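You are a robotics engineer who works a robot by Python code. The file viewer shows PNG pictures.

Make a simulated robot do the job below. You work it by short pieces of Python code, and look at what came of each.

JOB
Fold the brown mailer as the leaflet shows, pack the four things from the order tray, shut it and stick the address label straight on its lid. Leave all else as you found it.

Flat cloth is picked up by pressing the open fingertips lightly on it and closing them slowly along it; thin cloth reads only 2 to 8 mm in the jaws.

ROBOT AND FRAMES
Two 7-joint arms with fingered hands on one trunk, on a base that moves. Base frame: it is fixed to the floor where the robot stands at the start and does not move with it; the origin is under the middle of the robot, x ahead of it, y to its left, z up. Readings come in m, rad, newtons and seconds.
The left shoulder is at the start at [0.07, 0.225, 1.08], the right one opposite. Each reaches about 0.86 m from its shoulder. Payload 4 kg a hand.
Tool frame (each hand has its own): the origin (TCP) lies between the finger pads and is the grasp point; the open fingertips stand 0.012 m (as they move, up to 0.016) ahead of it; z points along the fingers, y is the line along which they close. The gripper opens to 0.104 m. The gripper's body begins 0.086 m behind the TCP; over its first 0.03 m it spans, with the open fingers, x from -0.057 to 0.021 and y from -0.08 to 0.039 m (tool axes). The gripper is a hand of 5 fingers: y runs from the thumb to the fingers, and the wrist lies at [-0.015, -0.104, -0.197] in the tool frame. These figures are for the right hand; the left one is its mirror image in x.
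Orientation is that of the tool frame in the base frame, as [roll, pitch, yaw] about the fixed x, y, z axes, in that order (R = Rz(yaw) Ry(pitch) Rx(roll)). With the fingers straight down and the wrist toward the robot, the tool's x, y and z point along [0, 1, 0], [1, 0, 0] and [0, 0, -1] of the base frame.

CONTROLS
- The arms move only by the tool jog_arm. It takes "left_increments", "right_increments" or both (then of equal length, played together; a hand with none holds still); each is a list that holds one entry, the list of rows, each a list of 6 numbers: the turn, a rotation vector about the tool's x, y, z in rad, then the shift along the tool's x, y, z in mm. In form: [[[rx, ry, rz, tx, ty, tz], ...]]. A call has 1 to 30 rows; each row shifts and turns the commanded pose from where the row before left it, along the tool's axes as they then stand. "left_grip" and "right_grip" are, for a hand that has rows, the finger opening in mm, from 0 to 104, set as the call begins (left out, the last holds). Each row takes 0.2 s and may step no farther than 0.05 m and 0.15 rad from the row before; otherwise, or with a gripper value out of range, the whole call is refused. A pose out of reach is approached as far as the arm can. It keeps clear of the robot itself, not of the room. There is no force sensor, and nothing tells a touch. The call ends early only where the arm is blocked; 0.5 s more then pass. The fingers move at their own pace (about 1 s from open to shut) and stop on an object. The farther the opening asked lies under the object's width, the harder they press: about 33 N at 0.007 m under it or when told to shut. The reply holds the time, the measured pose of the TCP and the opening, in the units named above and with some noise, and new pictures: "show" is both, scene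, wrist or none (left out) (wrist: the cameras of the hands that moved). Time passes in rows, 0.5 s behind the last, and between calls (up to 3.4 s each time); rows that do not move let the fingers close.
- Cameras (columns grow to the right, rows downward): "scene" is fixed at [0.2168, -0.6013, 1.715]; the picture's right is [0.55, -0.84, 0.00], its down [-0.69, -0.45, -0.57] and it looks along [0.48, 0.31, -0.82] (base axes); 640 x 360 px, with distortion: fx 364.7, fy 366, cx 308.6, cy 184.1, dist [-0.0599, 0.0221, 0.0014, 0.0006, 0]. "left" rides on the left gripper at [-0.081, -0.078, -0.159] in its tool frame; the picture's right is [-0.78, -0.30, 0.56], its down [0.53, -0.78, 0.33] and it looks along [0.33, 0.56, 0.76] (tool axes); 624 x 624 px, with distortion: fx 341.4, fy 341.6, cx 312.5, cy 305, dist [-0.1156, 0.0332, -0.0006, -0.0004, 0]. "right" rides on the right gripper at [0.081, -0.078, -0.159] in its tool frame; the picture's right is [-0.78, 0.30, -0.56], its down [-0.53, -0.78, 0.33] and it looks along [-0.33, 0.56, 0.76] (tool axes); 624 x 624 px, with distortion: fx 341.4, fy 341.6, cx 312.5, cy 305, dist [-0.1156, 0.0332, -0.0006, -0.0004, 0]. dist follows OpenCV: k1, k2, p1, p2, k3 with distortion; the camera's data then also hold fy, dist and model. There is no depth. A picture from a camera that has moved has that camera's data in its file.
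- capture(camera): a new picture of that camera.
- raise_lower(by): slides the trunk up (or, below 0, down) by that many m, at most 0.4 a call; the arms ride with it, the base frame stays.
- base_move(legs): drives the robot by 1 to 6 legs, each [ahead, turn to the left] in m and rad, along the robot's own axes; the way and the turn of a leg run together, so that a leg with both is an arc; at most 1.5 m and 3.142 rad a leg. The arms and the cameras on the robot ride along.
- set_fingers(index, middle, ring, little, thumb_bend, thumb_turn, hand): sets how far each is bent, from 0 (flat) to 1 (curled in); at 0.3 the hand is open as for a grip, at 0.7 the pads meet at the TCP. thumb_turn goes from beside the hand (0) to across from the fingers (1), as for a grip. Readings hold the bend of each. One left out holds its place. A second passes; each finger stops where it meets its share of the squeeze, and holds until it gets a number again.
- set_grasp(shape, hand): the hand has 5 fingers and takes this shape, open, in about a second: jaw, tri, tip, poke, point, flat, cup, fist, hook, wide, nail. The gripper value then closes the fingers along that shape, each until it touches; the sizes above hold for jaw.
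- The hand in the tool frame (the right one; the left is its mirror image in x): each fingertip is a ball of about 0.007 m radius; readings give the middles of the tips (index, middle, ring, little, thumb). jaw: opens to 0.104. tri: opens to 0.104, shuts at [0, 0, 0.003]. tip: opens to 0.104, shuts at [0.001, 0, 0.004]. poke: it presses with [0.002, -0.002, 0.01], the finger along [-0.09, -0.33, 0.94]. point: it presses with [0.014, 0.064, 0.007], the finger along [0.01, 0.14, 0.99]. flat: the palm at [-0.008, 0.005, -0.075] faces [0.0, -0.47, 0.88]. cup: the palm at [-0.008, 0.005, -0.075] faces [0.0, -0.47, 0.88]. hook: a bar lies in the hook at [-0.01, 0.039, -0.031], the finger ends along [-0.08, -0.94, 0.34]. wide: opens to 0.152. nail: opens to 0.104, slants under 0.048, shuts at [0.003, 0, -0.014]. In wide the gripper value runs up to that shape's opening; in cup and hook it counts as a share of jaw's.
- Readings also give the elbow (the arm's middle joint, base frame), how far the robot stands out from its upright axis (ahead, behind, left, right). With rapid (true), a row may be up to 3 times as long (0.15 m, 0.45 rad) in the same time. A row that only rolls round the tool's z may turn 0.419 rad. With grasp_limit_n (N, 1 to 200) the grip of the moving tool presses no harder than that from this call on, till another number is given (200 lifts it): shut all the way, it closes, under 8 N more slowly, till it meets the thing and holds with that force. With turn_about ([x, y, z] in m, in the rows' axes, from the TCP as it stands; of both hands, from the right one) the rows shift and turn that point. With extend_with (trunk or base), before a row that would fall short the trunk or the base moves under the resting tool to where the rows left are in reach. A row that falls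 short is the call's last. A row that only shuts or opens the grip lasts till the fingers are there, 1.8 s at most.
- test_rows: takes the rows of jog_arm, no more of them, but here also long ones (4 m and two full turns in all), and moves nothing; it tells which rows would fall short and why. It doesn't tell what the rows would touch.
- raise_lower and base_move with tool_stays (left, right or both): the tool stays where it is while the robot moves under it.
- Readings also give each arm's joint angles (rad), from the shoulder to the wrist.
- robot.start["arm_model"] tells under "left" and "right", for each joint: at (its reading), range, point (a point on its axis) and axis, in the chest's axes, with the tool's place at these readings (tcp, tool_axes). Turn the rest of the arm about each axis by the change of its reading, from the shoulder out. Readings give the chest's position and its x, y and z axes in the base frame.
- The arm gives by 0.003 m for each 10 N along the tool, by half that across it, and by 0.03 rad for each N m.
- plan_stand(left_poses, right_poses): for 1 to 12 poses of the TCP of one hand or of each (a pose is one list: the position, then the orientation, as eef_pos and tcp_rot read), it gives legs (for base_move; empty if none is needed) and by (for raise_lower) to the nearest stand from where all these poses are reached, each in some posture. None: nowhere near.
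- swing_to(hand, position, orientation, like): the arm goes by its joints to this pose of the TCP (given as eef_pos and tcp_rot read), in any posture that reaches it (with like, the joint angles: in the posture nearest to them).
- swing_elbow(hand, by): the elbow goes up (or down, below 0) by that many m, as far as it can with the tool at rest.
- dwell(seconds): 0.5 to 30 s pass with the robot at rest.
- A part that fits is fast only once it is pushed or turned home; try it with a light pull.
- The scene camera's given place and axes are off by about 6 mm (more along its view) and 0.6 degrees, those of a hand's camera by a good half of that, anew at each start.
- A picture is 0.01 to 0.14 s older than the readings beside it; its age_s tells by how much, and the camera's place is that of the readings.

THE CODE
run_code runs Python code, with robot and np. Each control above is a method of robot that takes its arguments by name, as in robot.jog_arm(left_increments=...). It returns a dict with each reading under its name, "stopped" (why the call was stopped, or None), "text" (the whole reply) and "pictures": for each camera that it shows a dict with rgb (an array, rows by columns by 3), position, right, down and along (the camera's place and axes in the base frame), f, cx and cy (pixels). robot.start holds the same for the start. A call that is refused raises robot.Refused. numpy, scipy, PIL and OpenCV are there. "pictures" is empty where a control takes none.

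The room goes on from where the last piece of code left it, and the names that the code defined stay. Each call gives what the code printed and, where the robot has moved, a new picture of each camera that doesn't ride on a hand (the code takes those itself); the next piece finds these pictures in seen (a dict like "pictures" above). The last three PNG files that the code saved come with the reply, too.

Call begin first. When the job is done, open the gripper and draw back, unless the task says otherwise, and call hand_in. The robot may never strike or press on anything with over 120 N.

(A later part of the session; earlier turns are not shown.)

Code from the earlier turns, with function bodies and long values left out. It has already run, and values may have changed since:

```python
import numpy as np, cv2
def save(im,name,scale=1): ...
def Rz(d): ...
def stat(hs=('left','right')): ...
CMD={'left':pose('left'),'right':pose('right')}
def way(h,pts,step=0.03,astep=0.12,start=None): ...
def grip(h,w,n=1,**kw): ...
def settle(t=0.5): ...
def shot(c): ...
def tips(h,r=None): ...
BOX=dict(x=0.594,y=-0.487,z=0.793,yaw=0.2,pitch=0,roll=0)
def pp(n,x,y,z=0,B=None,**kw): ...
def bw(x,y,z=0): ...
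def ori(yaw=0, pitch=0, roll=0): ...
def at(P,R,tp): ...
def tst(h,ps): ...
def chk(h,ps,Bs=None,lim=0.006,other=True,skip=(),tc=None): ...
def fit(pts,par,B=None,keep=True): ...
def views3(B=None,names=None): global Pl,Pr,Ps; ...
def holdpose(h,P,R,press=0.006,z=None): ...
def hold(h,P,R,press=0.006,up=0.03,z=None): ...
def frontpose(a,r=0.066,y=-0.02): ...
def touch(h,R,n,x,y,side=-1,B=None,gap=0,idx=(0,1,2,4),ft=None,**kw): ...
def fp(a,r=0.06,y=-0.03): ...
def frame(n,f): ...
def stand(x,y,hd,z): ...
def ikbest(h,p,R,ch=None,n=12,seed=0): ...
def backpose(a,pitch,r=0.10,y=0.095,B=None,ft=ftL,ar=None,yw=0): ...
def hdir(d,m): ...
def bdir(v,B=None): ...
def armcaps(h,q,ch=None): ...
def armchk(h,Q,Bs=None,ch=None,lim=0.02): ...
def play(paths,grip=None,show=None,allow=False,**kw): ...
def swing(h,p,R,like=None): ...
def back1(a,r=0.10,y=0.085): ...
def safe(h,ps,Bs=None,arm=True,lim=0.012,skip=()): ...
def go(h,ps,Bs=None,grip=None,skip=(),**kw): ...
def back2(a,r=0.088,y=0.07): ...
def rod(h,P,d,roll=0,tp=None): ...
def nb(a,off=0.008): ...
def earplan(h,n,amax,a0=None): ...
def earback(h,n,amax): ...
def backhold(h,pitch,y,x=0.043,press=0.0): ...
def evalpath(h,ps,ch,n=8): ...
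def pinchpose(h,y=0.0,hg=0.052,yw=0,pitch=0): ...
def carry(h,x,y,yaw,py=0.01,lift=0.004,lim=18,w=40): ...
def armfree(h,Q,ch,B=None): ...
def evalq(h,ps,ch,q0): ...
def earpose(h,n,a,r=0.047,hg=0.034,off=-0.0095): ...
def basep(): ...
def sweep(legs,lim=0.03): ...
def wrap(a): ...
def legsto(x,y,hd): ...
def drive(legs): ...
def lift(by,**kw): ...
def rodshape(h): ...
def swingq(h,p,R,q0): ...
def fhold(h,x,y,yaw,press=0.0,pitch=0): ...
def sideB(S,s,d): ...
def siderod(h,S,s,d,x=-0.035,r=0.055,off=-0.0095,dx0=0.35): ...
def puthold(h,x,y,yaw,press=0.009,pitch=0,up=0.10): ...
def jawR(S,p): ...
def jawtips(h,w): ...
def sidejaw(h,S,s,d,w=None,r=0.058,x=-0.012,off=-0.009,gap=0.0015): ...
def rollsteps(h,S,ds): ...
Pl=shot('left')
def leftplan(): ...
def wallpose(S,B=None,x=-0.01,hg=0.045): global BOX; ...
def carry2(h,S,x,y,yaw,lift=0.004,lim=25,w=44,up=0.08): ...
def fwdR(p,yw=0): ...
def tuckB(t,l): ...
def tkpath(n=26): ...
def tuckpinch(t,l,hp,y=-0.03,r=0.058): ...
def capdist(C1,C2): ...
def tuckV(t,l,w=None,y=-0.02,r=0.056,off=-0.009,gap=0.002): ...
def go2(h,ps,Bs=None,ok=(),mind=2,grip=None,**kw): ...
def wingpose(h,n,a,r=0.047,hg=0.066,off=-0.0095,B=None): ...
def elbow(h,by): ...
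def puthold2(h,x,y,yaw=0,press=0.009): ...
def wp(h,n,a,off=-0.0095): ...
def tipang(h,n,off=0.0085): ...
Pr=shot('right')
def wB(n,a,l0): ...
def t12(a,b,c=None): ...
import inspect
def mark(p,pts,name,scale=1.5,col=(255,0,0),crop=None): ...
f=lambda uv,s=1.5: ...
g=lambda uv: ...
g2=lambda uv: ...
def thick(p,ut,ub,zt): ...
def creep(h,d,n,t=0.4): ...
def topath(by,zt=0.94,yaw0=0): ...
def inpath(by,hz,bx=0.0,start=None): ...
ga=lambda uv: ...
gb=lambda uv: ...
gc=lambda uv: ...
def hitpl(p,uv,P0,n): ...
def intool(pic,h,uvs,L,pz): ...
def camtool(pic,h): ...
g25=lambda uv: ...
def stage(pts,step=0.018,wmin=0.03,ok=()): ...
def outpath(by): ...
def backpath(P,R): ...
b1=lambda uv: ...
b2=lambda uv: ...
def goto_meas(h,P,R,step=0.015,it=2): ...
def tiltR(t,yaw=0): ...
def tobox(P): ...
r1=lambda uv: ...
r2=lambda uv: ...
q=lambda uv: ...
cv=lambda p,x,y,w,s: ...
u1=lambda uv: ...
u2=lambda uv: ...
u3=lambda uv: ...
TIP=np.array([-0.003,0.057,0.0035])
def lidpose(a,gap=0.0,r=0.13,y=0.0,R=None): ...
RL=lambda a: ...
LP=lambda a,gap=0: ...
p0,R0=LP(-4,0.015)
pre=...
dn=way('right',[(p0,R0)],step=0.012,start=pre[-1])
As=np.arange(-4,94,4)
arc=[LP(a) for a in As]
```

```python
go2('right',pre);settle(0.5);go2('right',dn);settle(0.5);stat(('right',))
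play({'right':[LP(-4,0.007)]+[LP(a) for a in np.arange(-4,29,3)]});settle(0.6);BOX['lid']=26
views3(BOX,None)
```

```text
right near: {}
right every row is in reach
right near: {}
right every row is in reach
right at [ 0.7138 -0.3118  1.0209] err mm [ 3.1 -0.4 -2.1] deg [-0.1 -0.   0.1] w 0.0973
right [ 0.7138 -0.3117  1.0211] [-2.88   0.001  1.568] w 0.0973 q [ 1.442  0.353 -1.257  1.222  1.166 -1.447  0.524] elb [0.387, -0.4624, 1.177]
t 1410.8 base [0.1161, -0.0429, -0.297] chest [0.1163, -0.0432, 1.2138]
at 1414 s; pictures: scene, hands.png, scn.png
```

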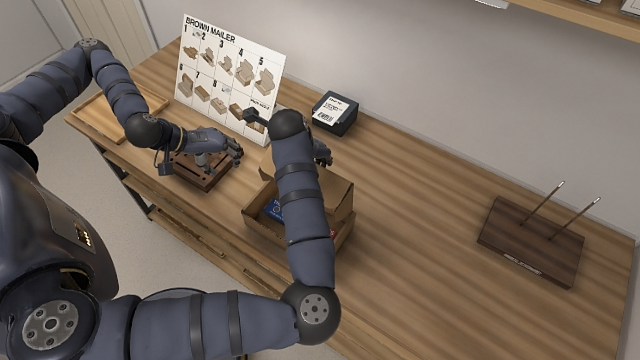

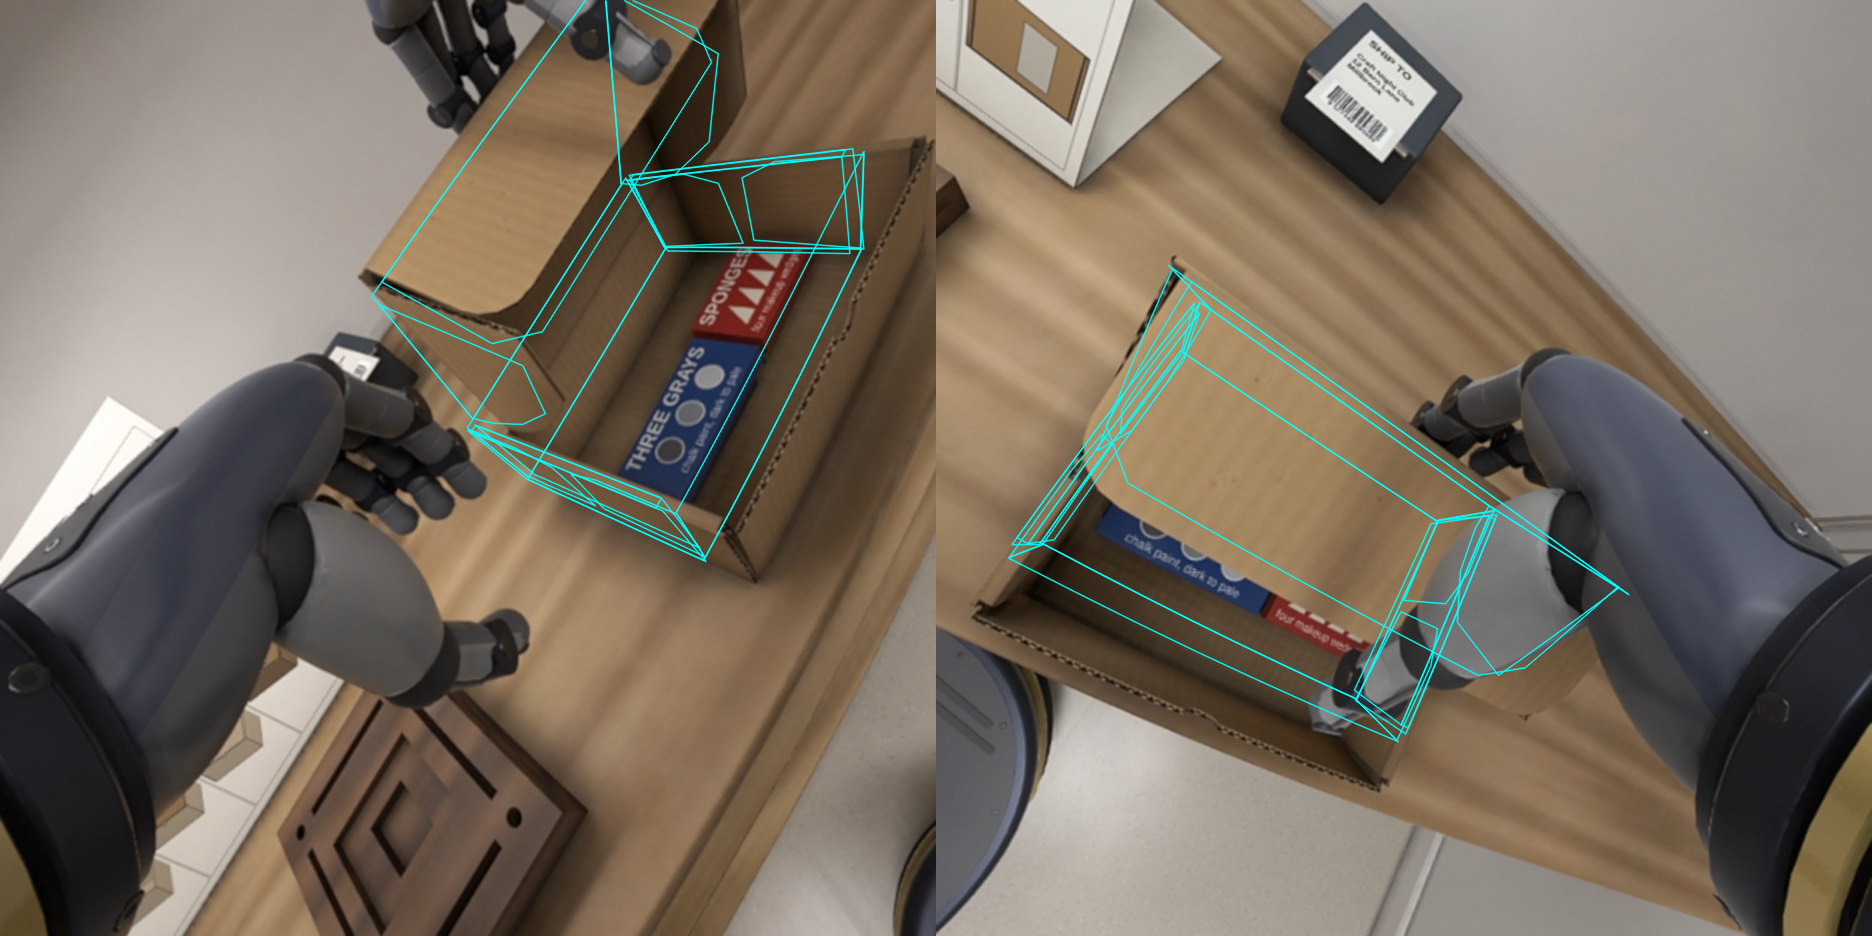

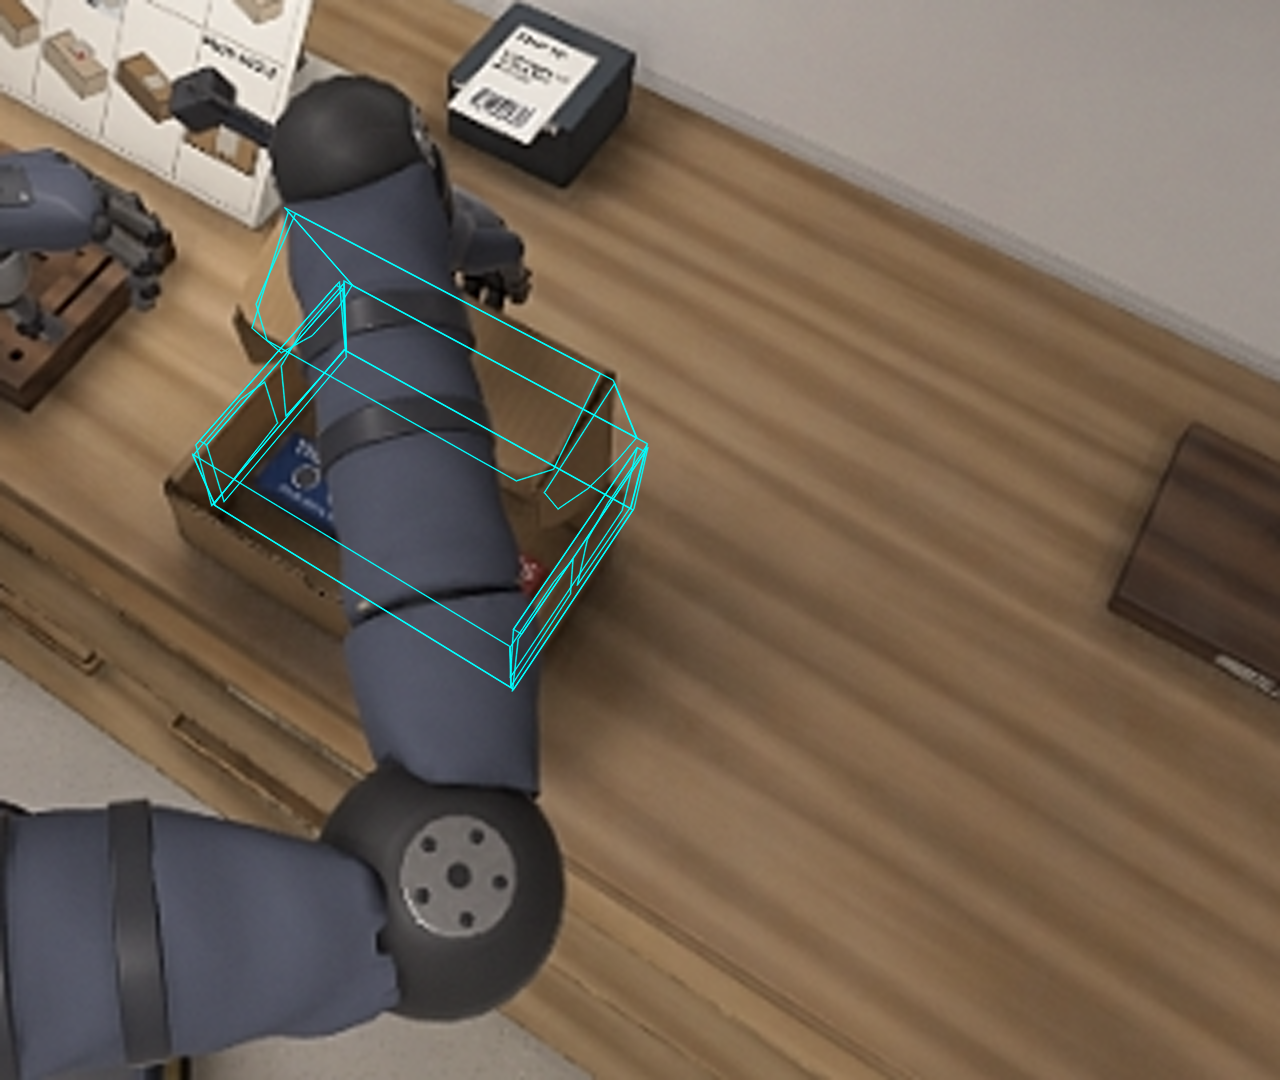

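```python
save(Pl['rgb'][0:420,220:624],'l.png',3.2);save(Pr['rgb'][150:560,0:460],'s.png',3)
```

```text
at 1414 s; pictures: l.png, s.png
```

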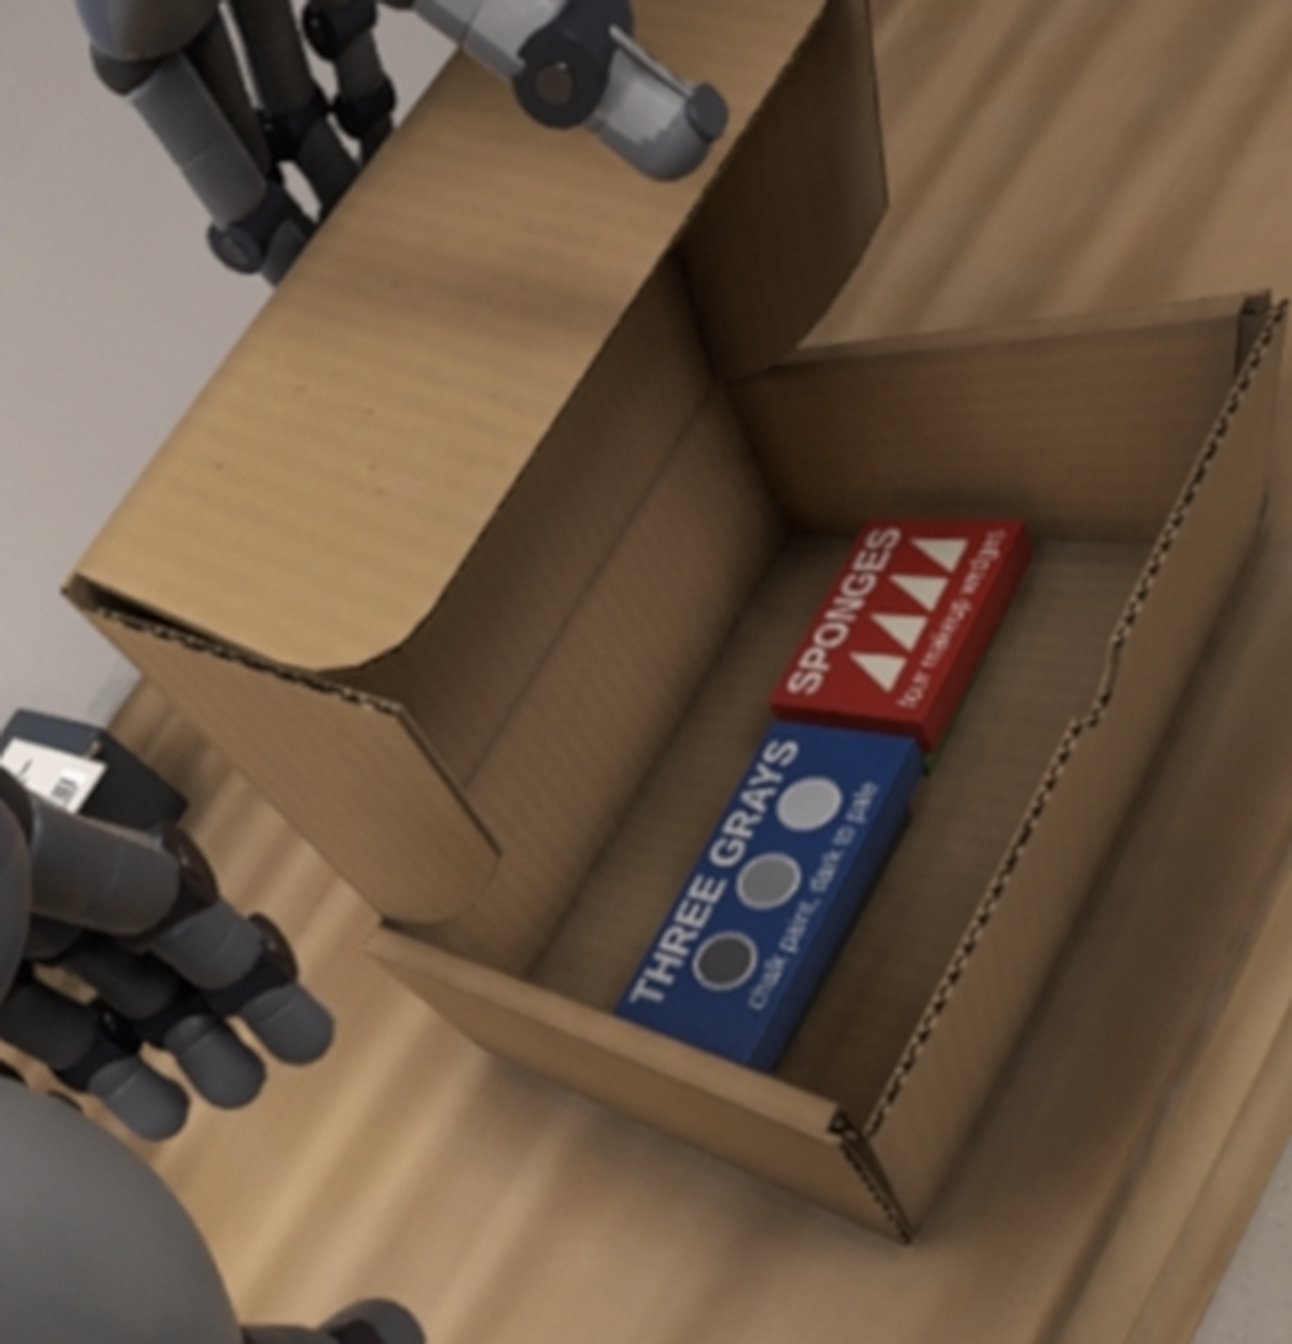

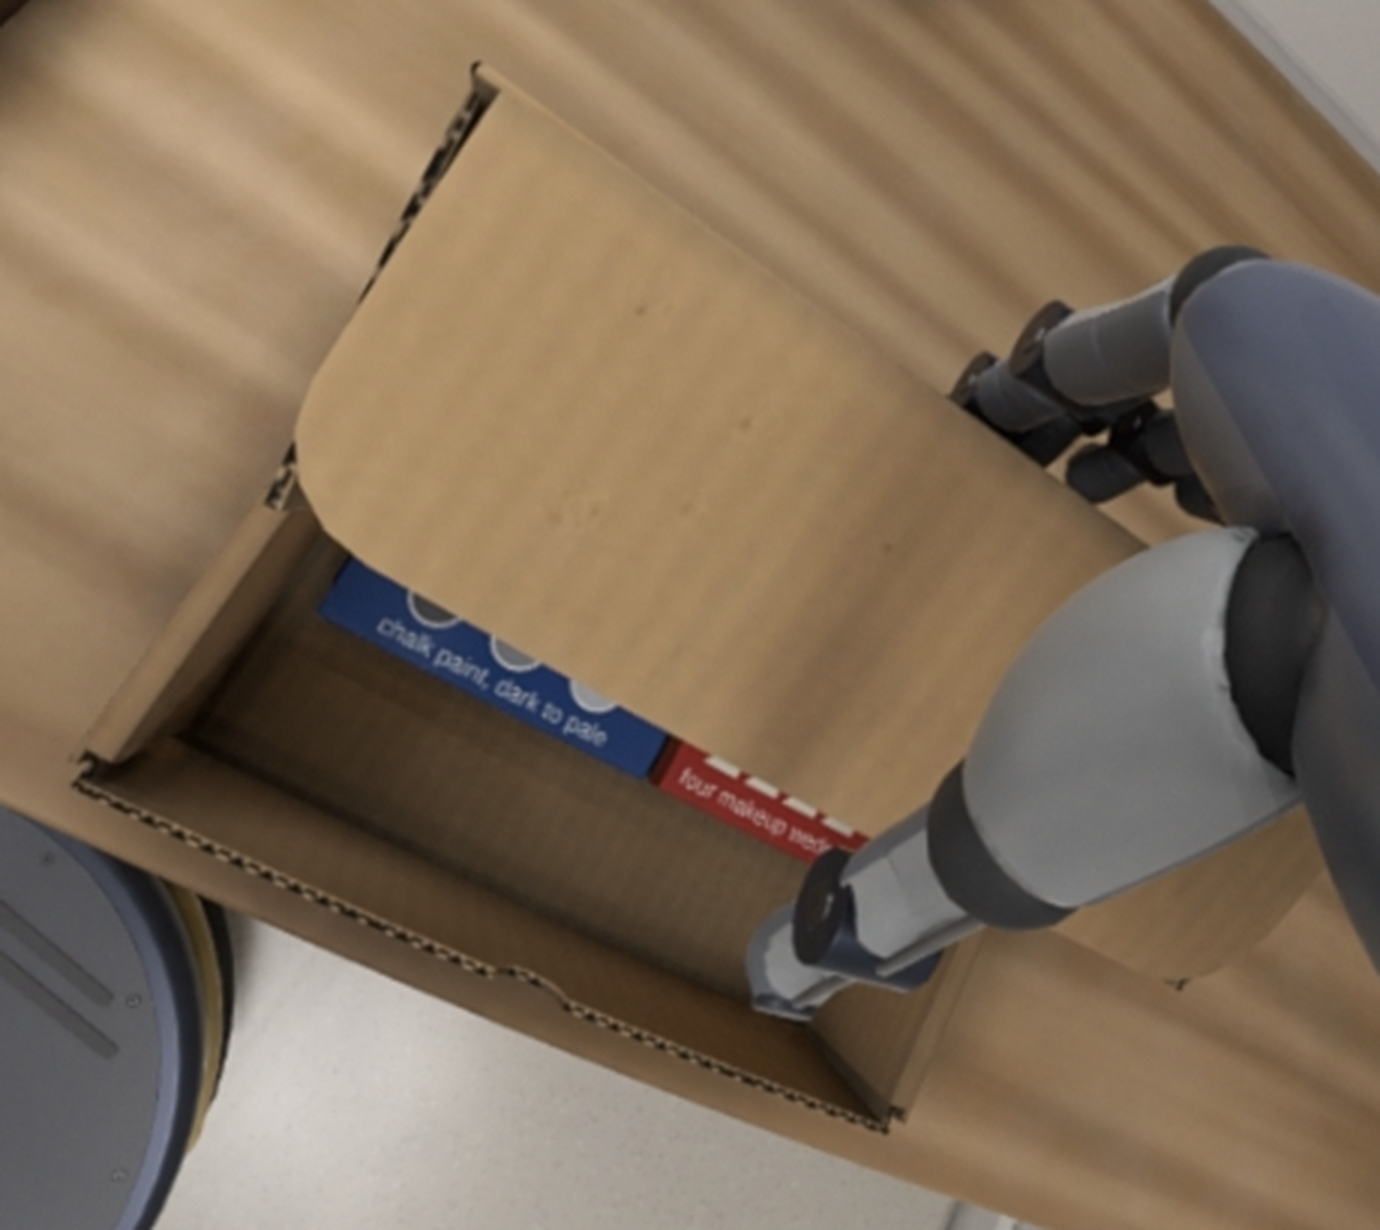

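```python
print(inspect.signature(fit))
hl=lambda uv:tuple(((np.array(uv)+.5)/3.2-.5+[220,0]+.5)*1.5-.5)
hr=lambda uv:tuple(((np.array(uv)+.5)/3-.5+[0,150]+.5)*1.5-.5+[936,0])
fit([('h',hl((908,1240)),'floor',(-0.0815,0.1285)),('h',hl((872,1135)),'front',(-0.1645,0.1255)),('h',hl((1285,302)),'front',(-0.1645,-0.1255)),('h',hl((66,588)),'lid',(0.3225,0.1175)),
     ('h',hl((368,945)),'sL',(0.0815,0.2105)),
     ('h',hr((80,785)),'front',(-0.1645,0.1255)),('h',hr((886,1128)),'front',(-0.1645,-0.1255)),('h',hr((476,66)),'lid',(0.3225,0.1175))],['x','y','yaw','lid','pitch'],BOX,True)
print(BOX)
```

```text
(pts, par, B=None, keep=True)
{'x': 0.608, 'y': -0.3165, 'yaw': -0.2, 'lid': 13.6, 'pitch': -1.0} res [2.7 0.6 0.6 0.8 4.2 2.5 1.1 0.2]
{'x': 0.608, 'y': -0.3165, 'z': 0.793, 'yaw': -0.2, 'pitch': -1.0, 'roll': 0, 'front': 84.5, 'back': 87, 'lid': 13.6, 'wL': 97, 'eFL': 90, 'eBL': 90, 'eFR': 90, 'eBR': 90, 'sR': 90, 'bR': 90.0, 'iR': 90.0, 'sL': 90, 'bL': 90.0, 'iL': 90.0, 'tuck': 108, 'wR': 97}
at 1414 s; pictures: none, as the robot has not moved
```

```python
BOX['pitch']=0;BOX['lid']=14
def lidcoord(P,B=None):
    B=B or BOX;o=pp('lid',0.1645,0,0,B);u=pp('lid',0.2645,0,0,B)-o;u/=np.linalg.norm(u);n=pp('lid',0.1645,0,0.1,B)-o;n/=np.linalg.norm(n)
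    return np.round([(P-o)@u,(P-o)@np.cross(n,u),(P-o)@n],4)
print([lidcoord(t) for t in tips('right')[:3]])
p,R=CMD['right'];c=lidcoord(p+R@TIP);print(c)
r0=c[0];g0=-c[2]-0.0095;y0=0.0025
LP=lambda a,r,gap=0:lidpose(a,gap,r=r,y=y0,R=Rz(BOX['yaw'])@ori(0,np.interp(a,[14,40,93],[-12.3,-10,0])))
print(np.round(LP(14,r0,g0)[0]-p,4))
ps=[LP(a,r0-0.0007*(a-14),g0) for a in np.arange(16,31,2)]
play({'right':ps});settle(0.6);BOX['lid']=30
views3(BOX,None)
```

```text
[array([ 0.1251,  0.011 , -0.0049]), array([ 0.1228, -0.0071, -0.0106]), array([ 0.1261, -0.0239, -0.0136])]
[ 0.1263  0.0025 -0.0116]
[-0.     -0.0001  0.    ]
at 1417 s; pictures: scene, hands.png, scn.png
```

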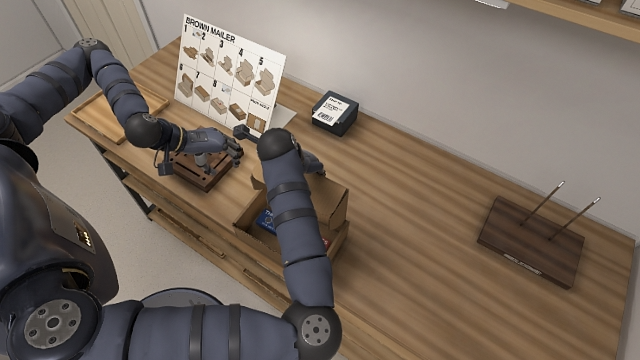

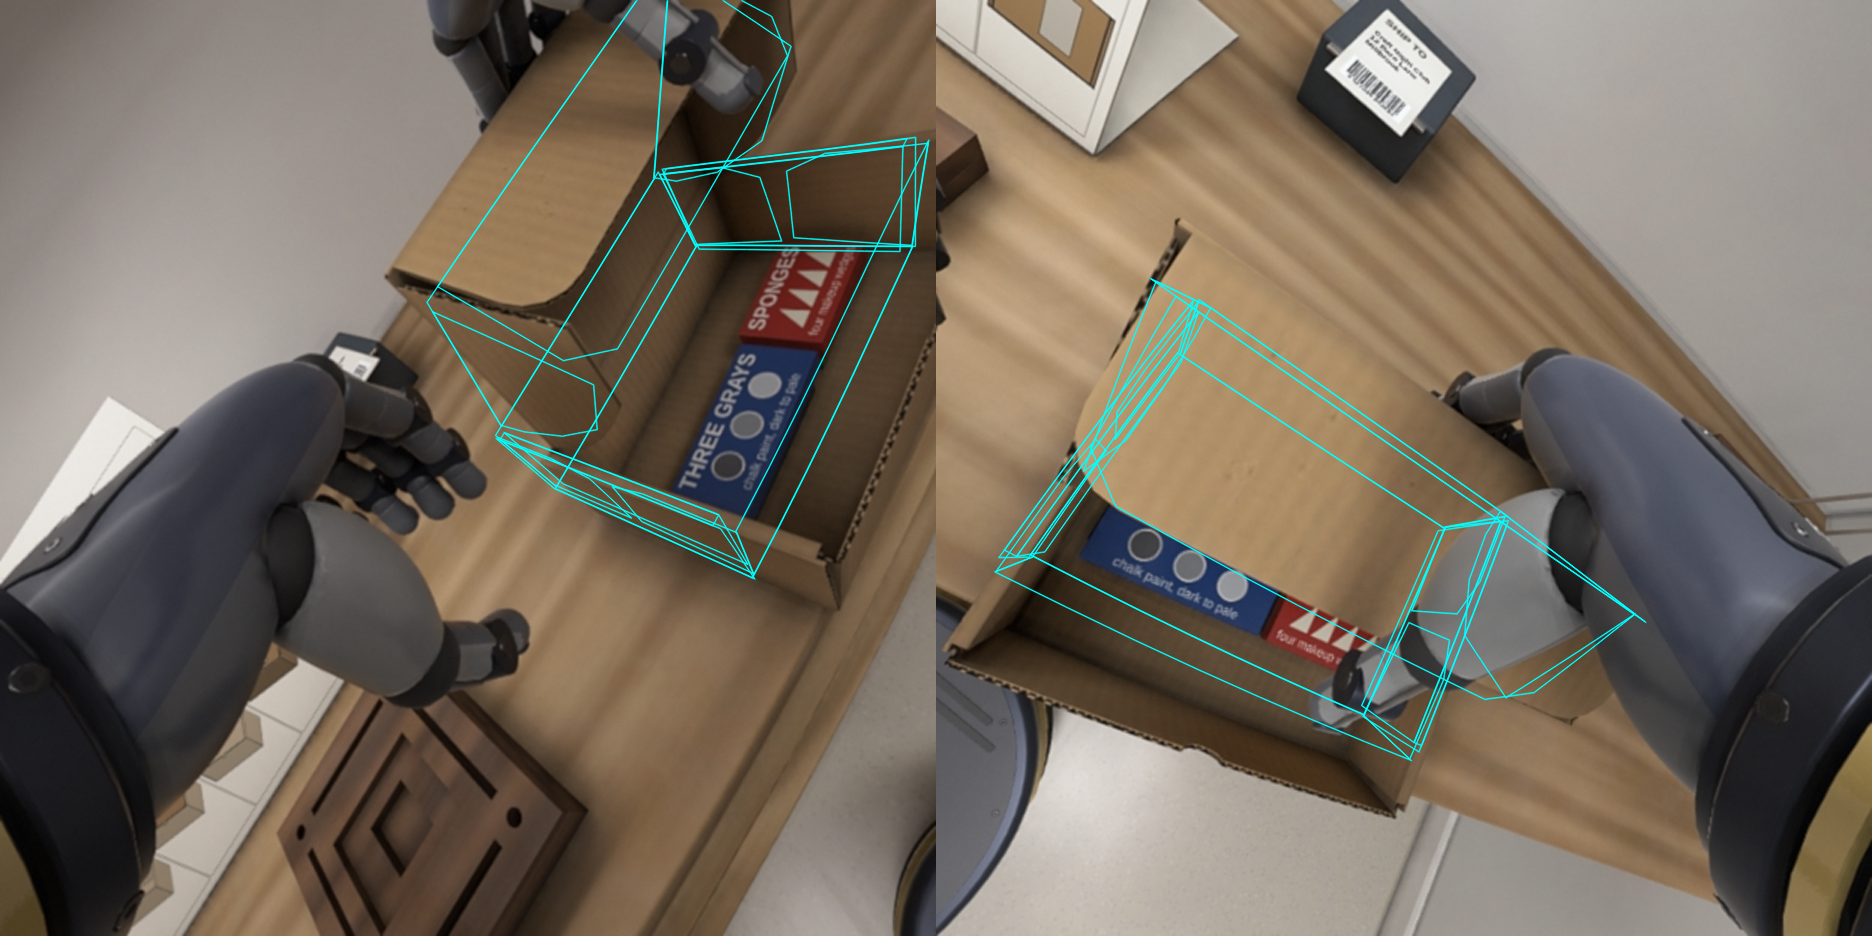

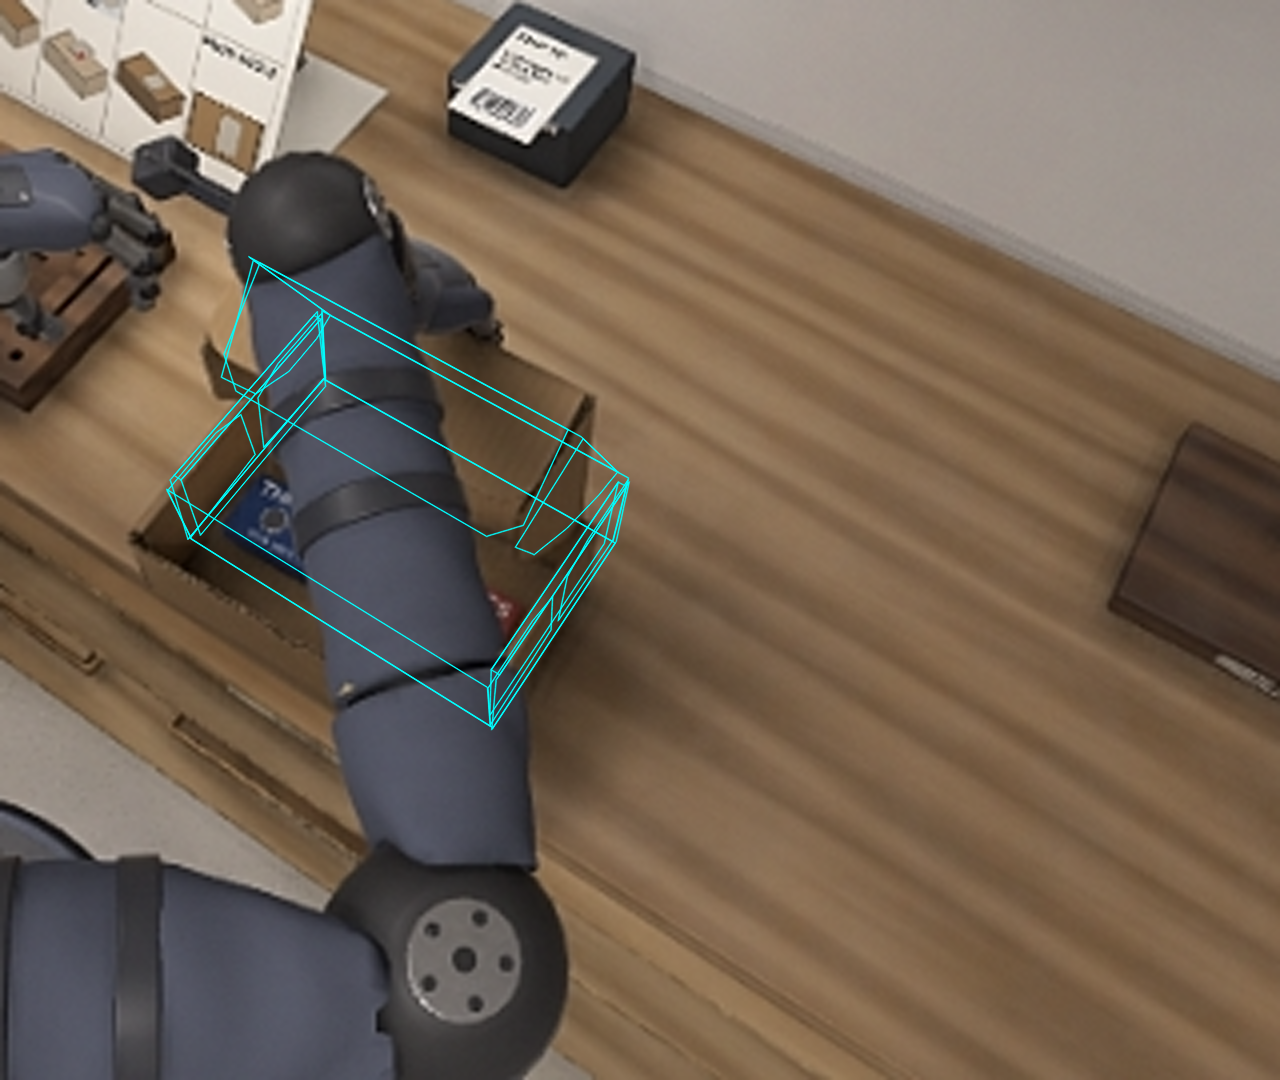

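```python
BOX.update(x=0.572,lid=13)
fit([('h',(838,606),'floor',(-0.0815,0.1285)),('h',(836,560),'front',(-0.1645,0.1255)),('h',(386,276),'lid',(0.3225,0.1175)),
     ('h',(948,662),'front',(-0.1645,0.1255)),('h',(1396,815),'front',(-0.1645,-0.1255)),('h',(1177,220),'lid',(0.3225,0.1175))],['x','y','yaw','lid'],BOX,True)
save(Pl['rgb'][0:420,220:624],'l.png',3.2)
```

```text
{'x': 0.5705, 'y': -0.3182, 'yaw': 2.0, 'lid': 9.6} res [5.6 2.  1.  2.5 0.6 0.1]
at 1417 s; pictures: l.png
```

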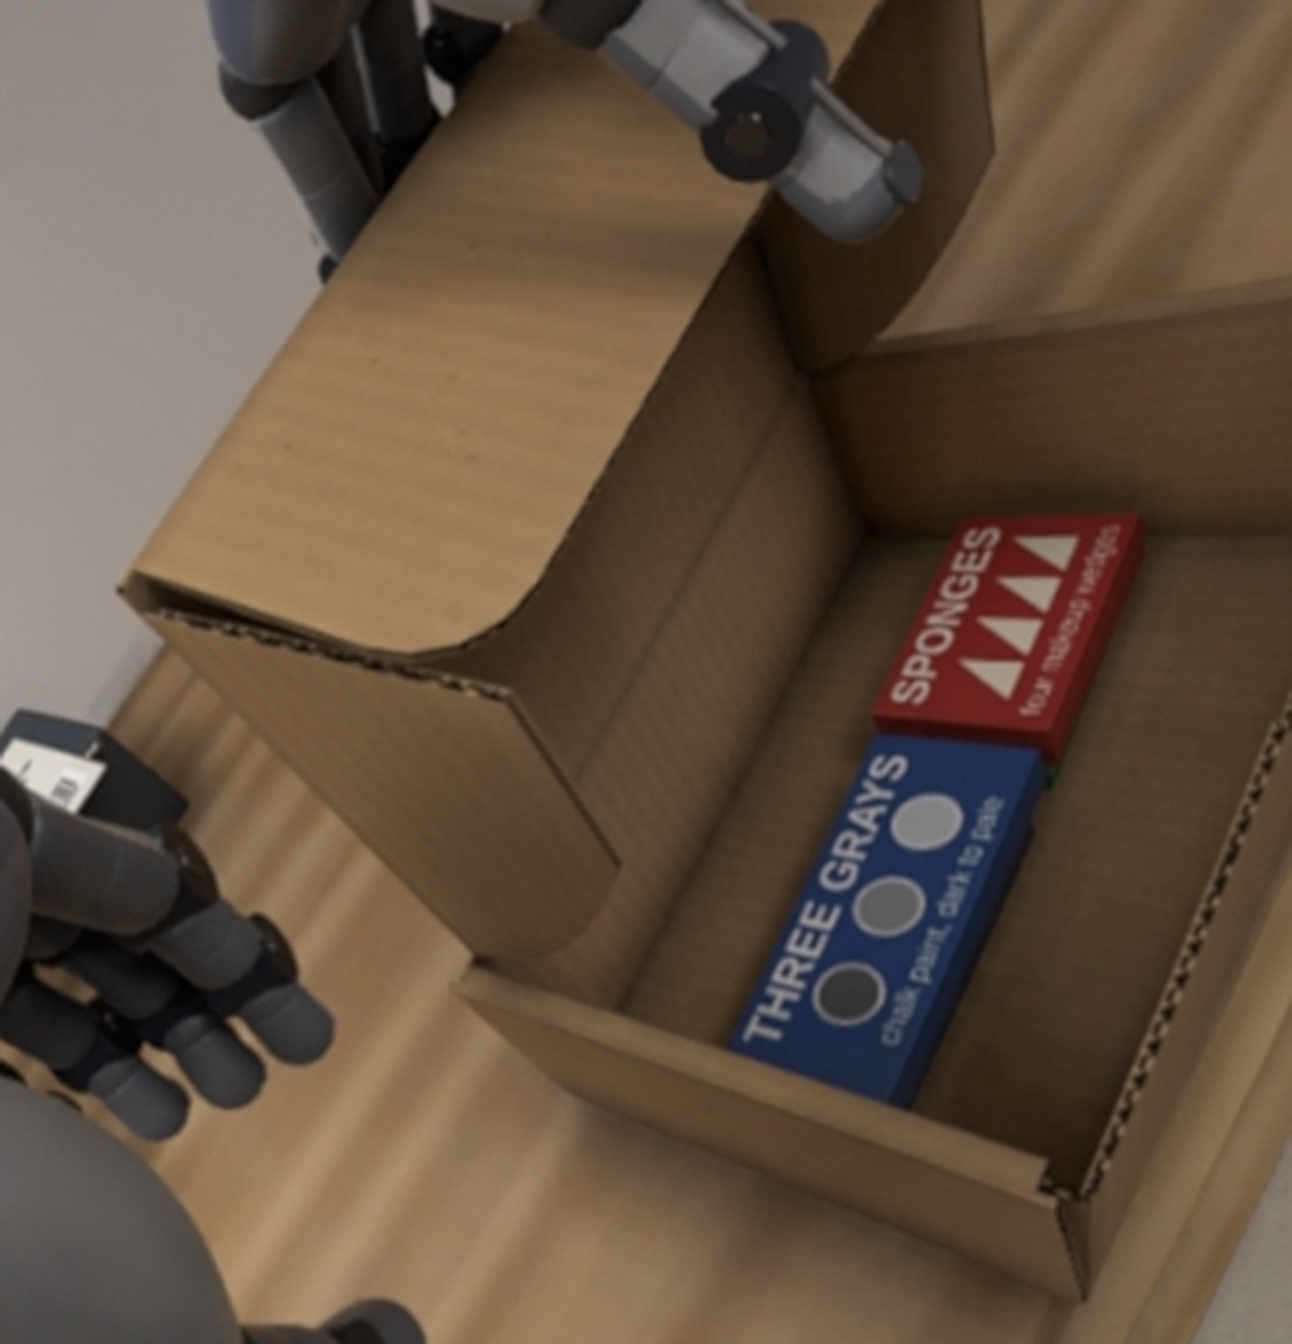

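```python
p,R=CMD['right']
play({'right':way('right',[(p+[0.02,0,0.012],R),(p+[0.045,0,0.03],R),(p+[0.05,0,0.11],R)],step=0.008)});settle(0.8)
BOX['lid']=2
views3(BOX,None)
```

```text
at 1422 s; pictures: scene, hands.png, scn.png
```

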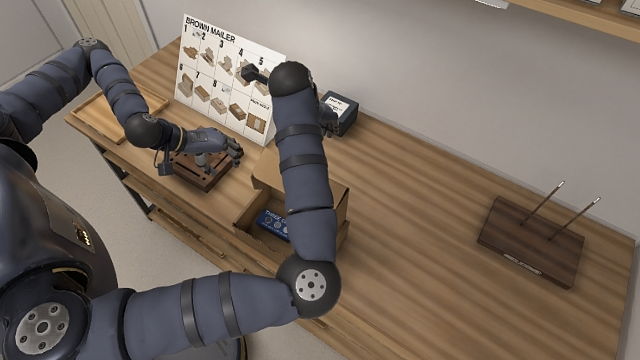

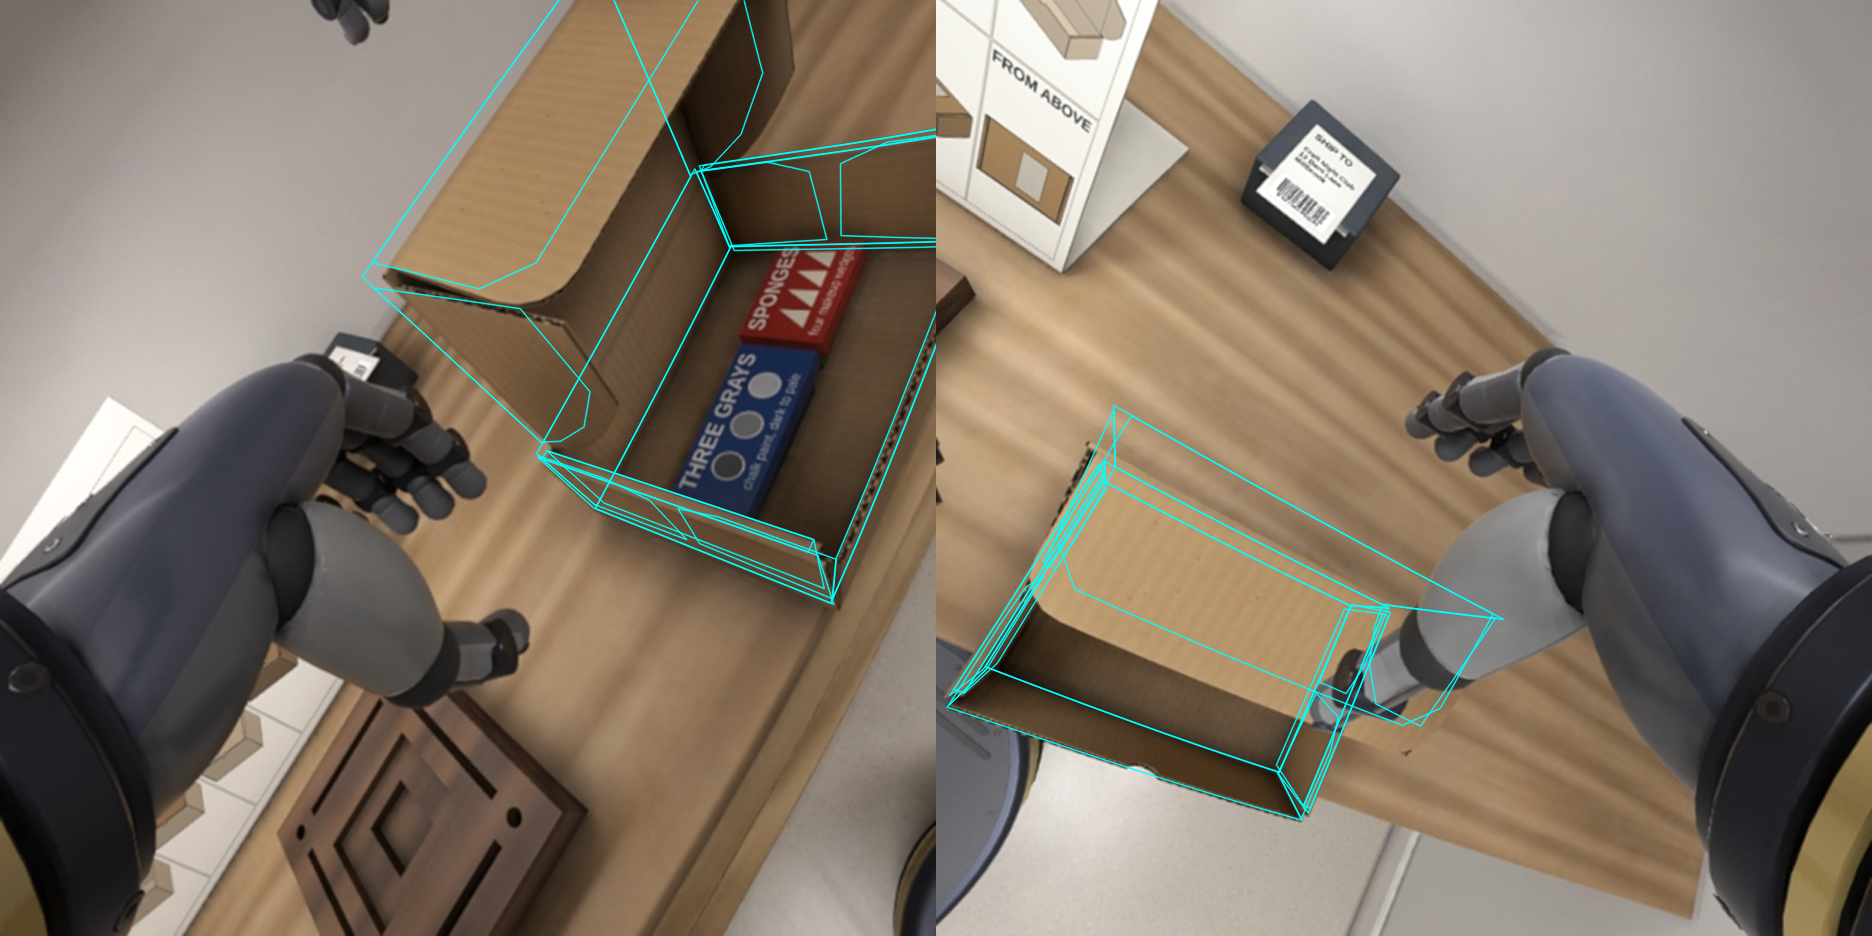

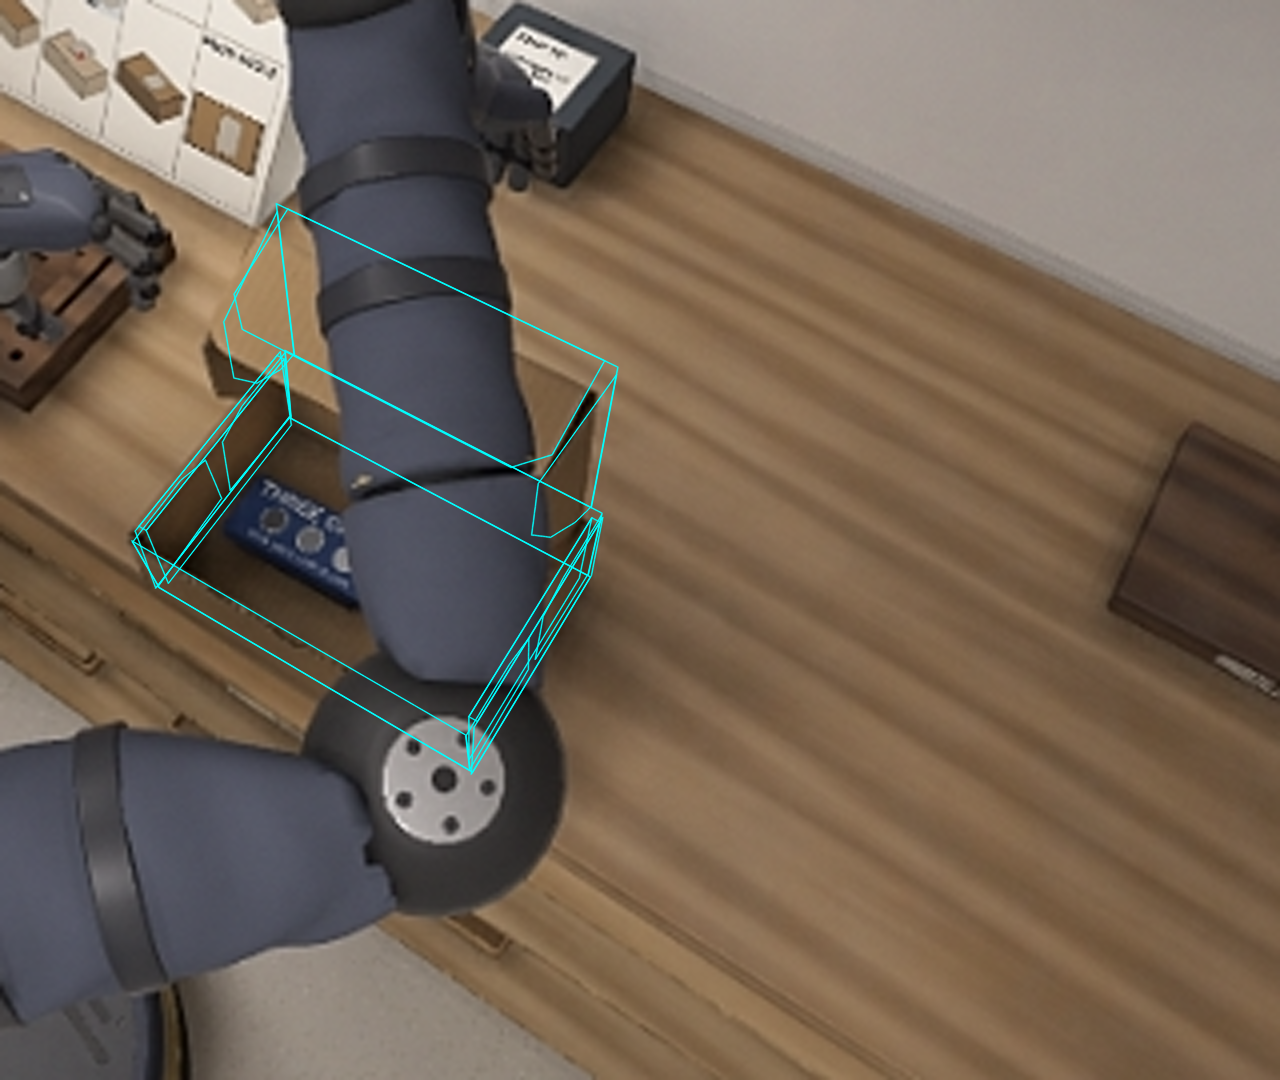

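```python
BOX['lid']=9
CT={'right':(np.array([0.081,-0.078,-0.159]),np.array([-0.33,0.56,0.76])),'left':(np.array([-0.081,-0.078,-0.159]),np.array([0.33,0.56,0.76]))}
def campose(h,C,R): return np.array(C)-R@CT[h][0],R
Rr=ori(-20,25);pr=campose('right',bw(-0.17,-0.118,0.235),Rr)
print(np.round(pr[0],3),np.round(Rr@CT['right'][1],2))
ps=way('right',[(np.array([0.62,-0.50,1.10]),ori(-10,0)),(np.array([0.54,-0.56,1.0]),ori(-20,15)),pr],astep=0.1)
go2('right',ps);settle(0.5)
views3(BOX,None)
```

```text
[ 0.507 -0.565  0.917] [ 0.67 -0.59 -0.45]
right near: {}
right every row is in reach
at 1426 s; pictures: scene, hands.png, scn.png
```

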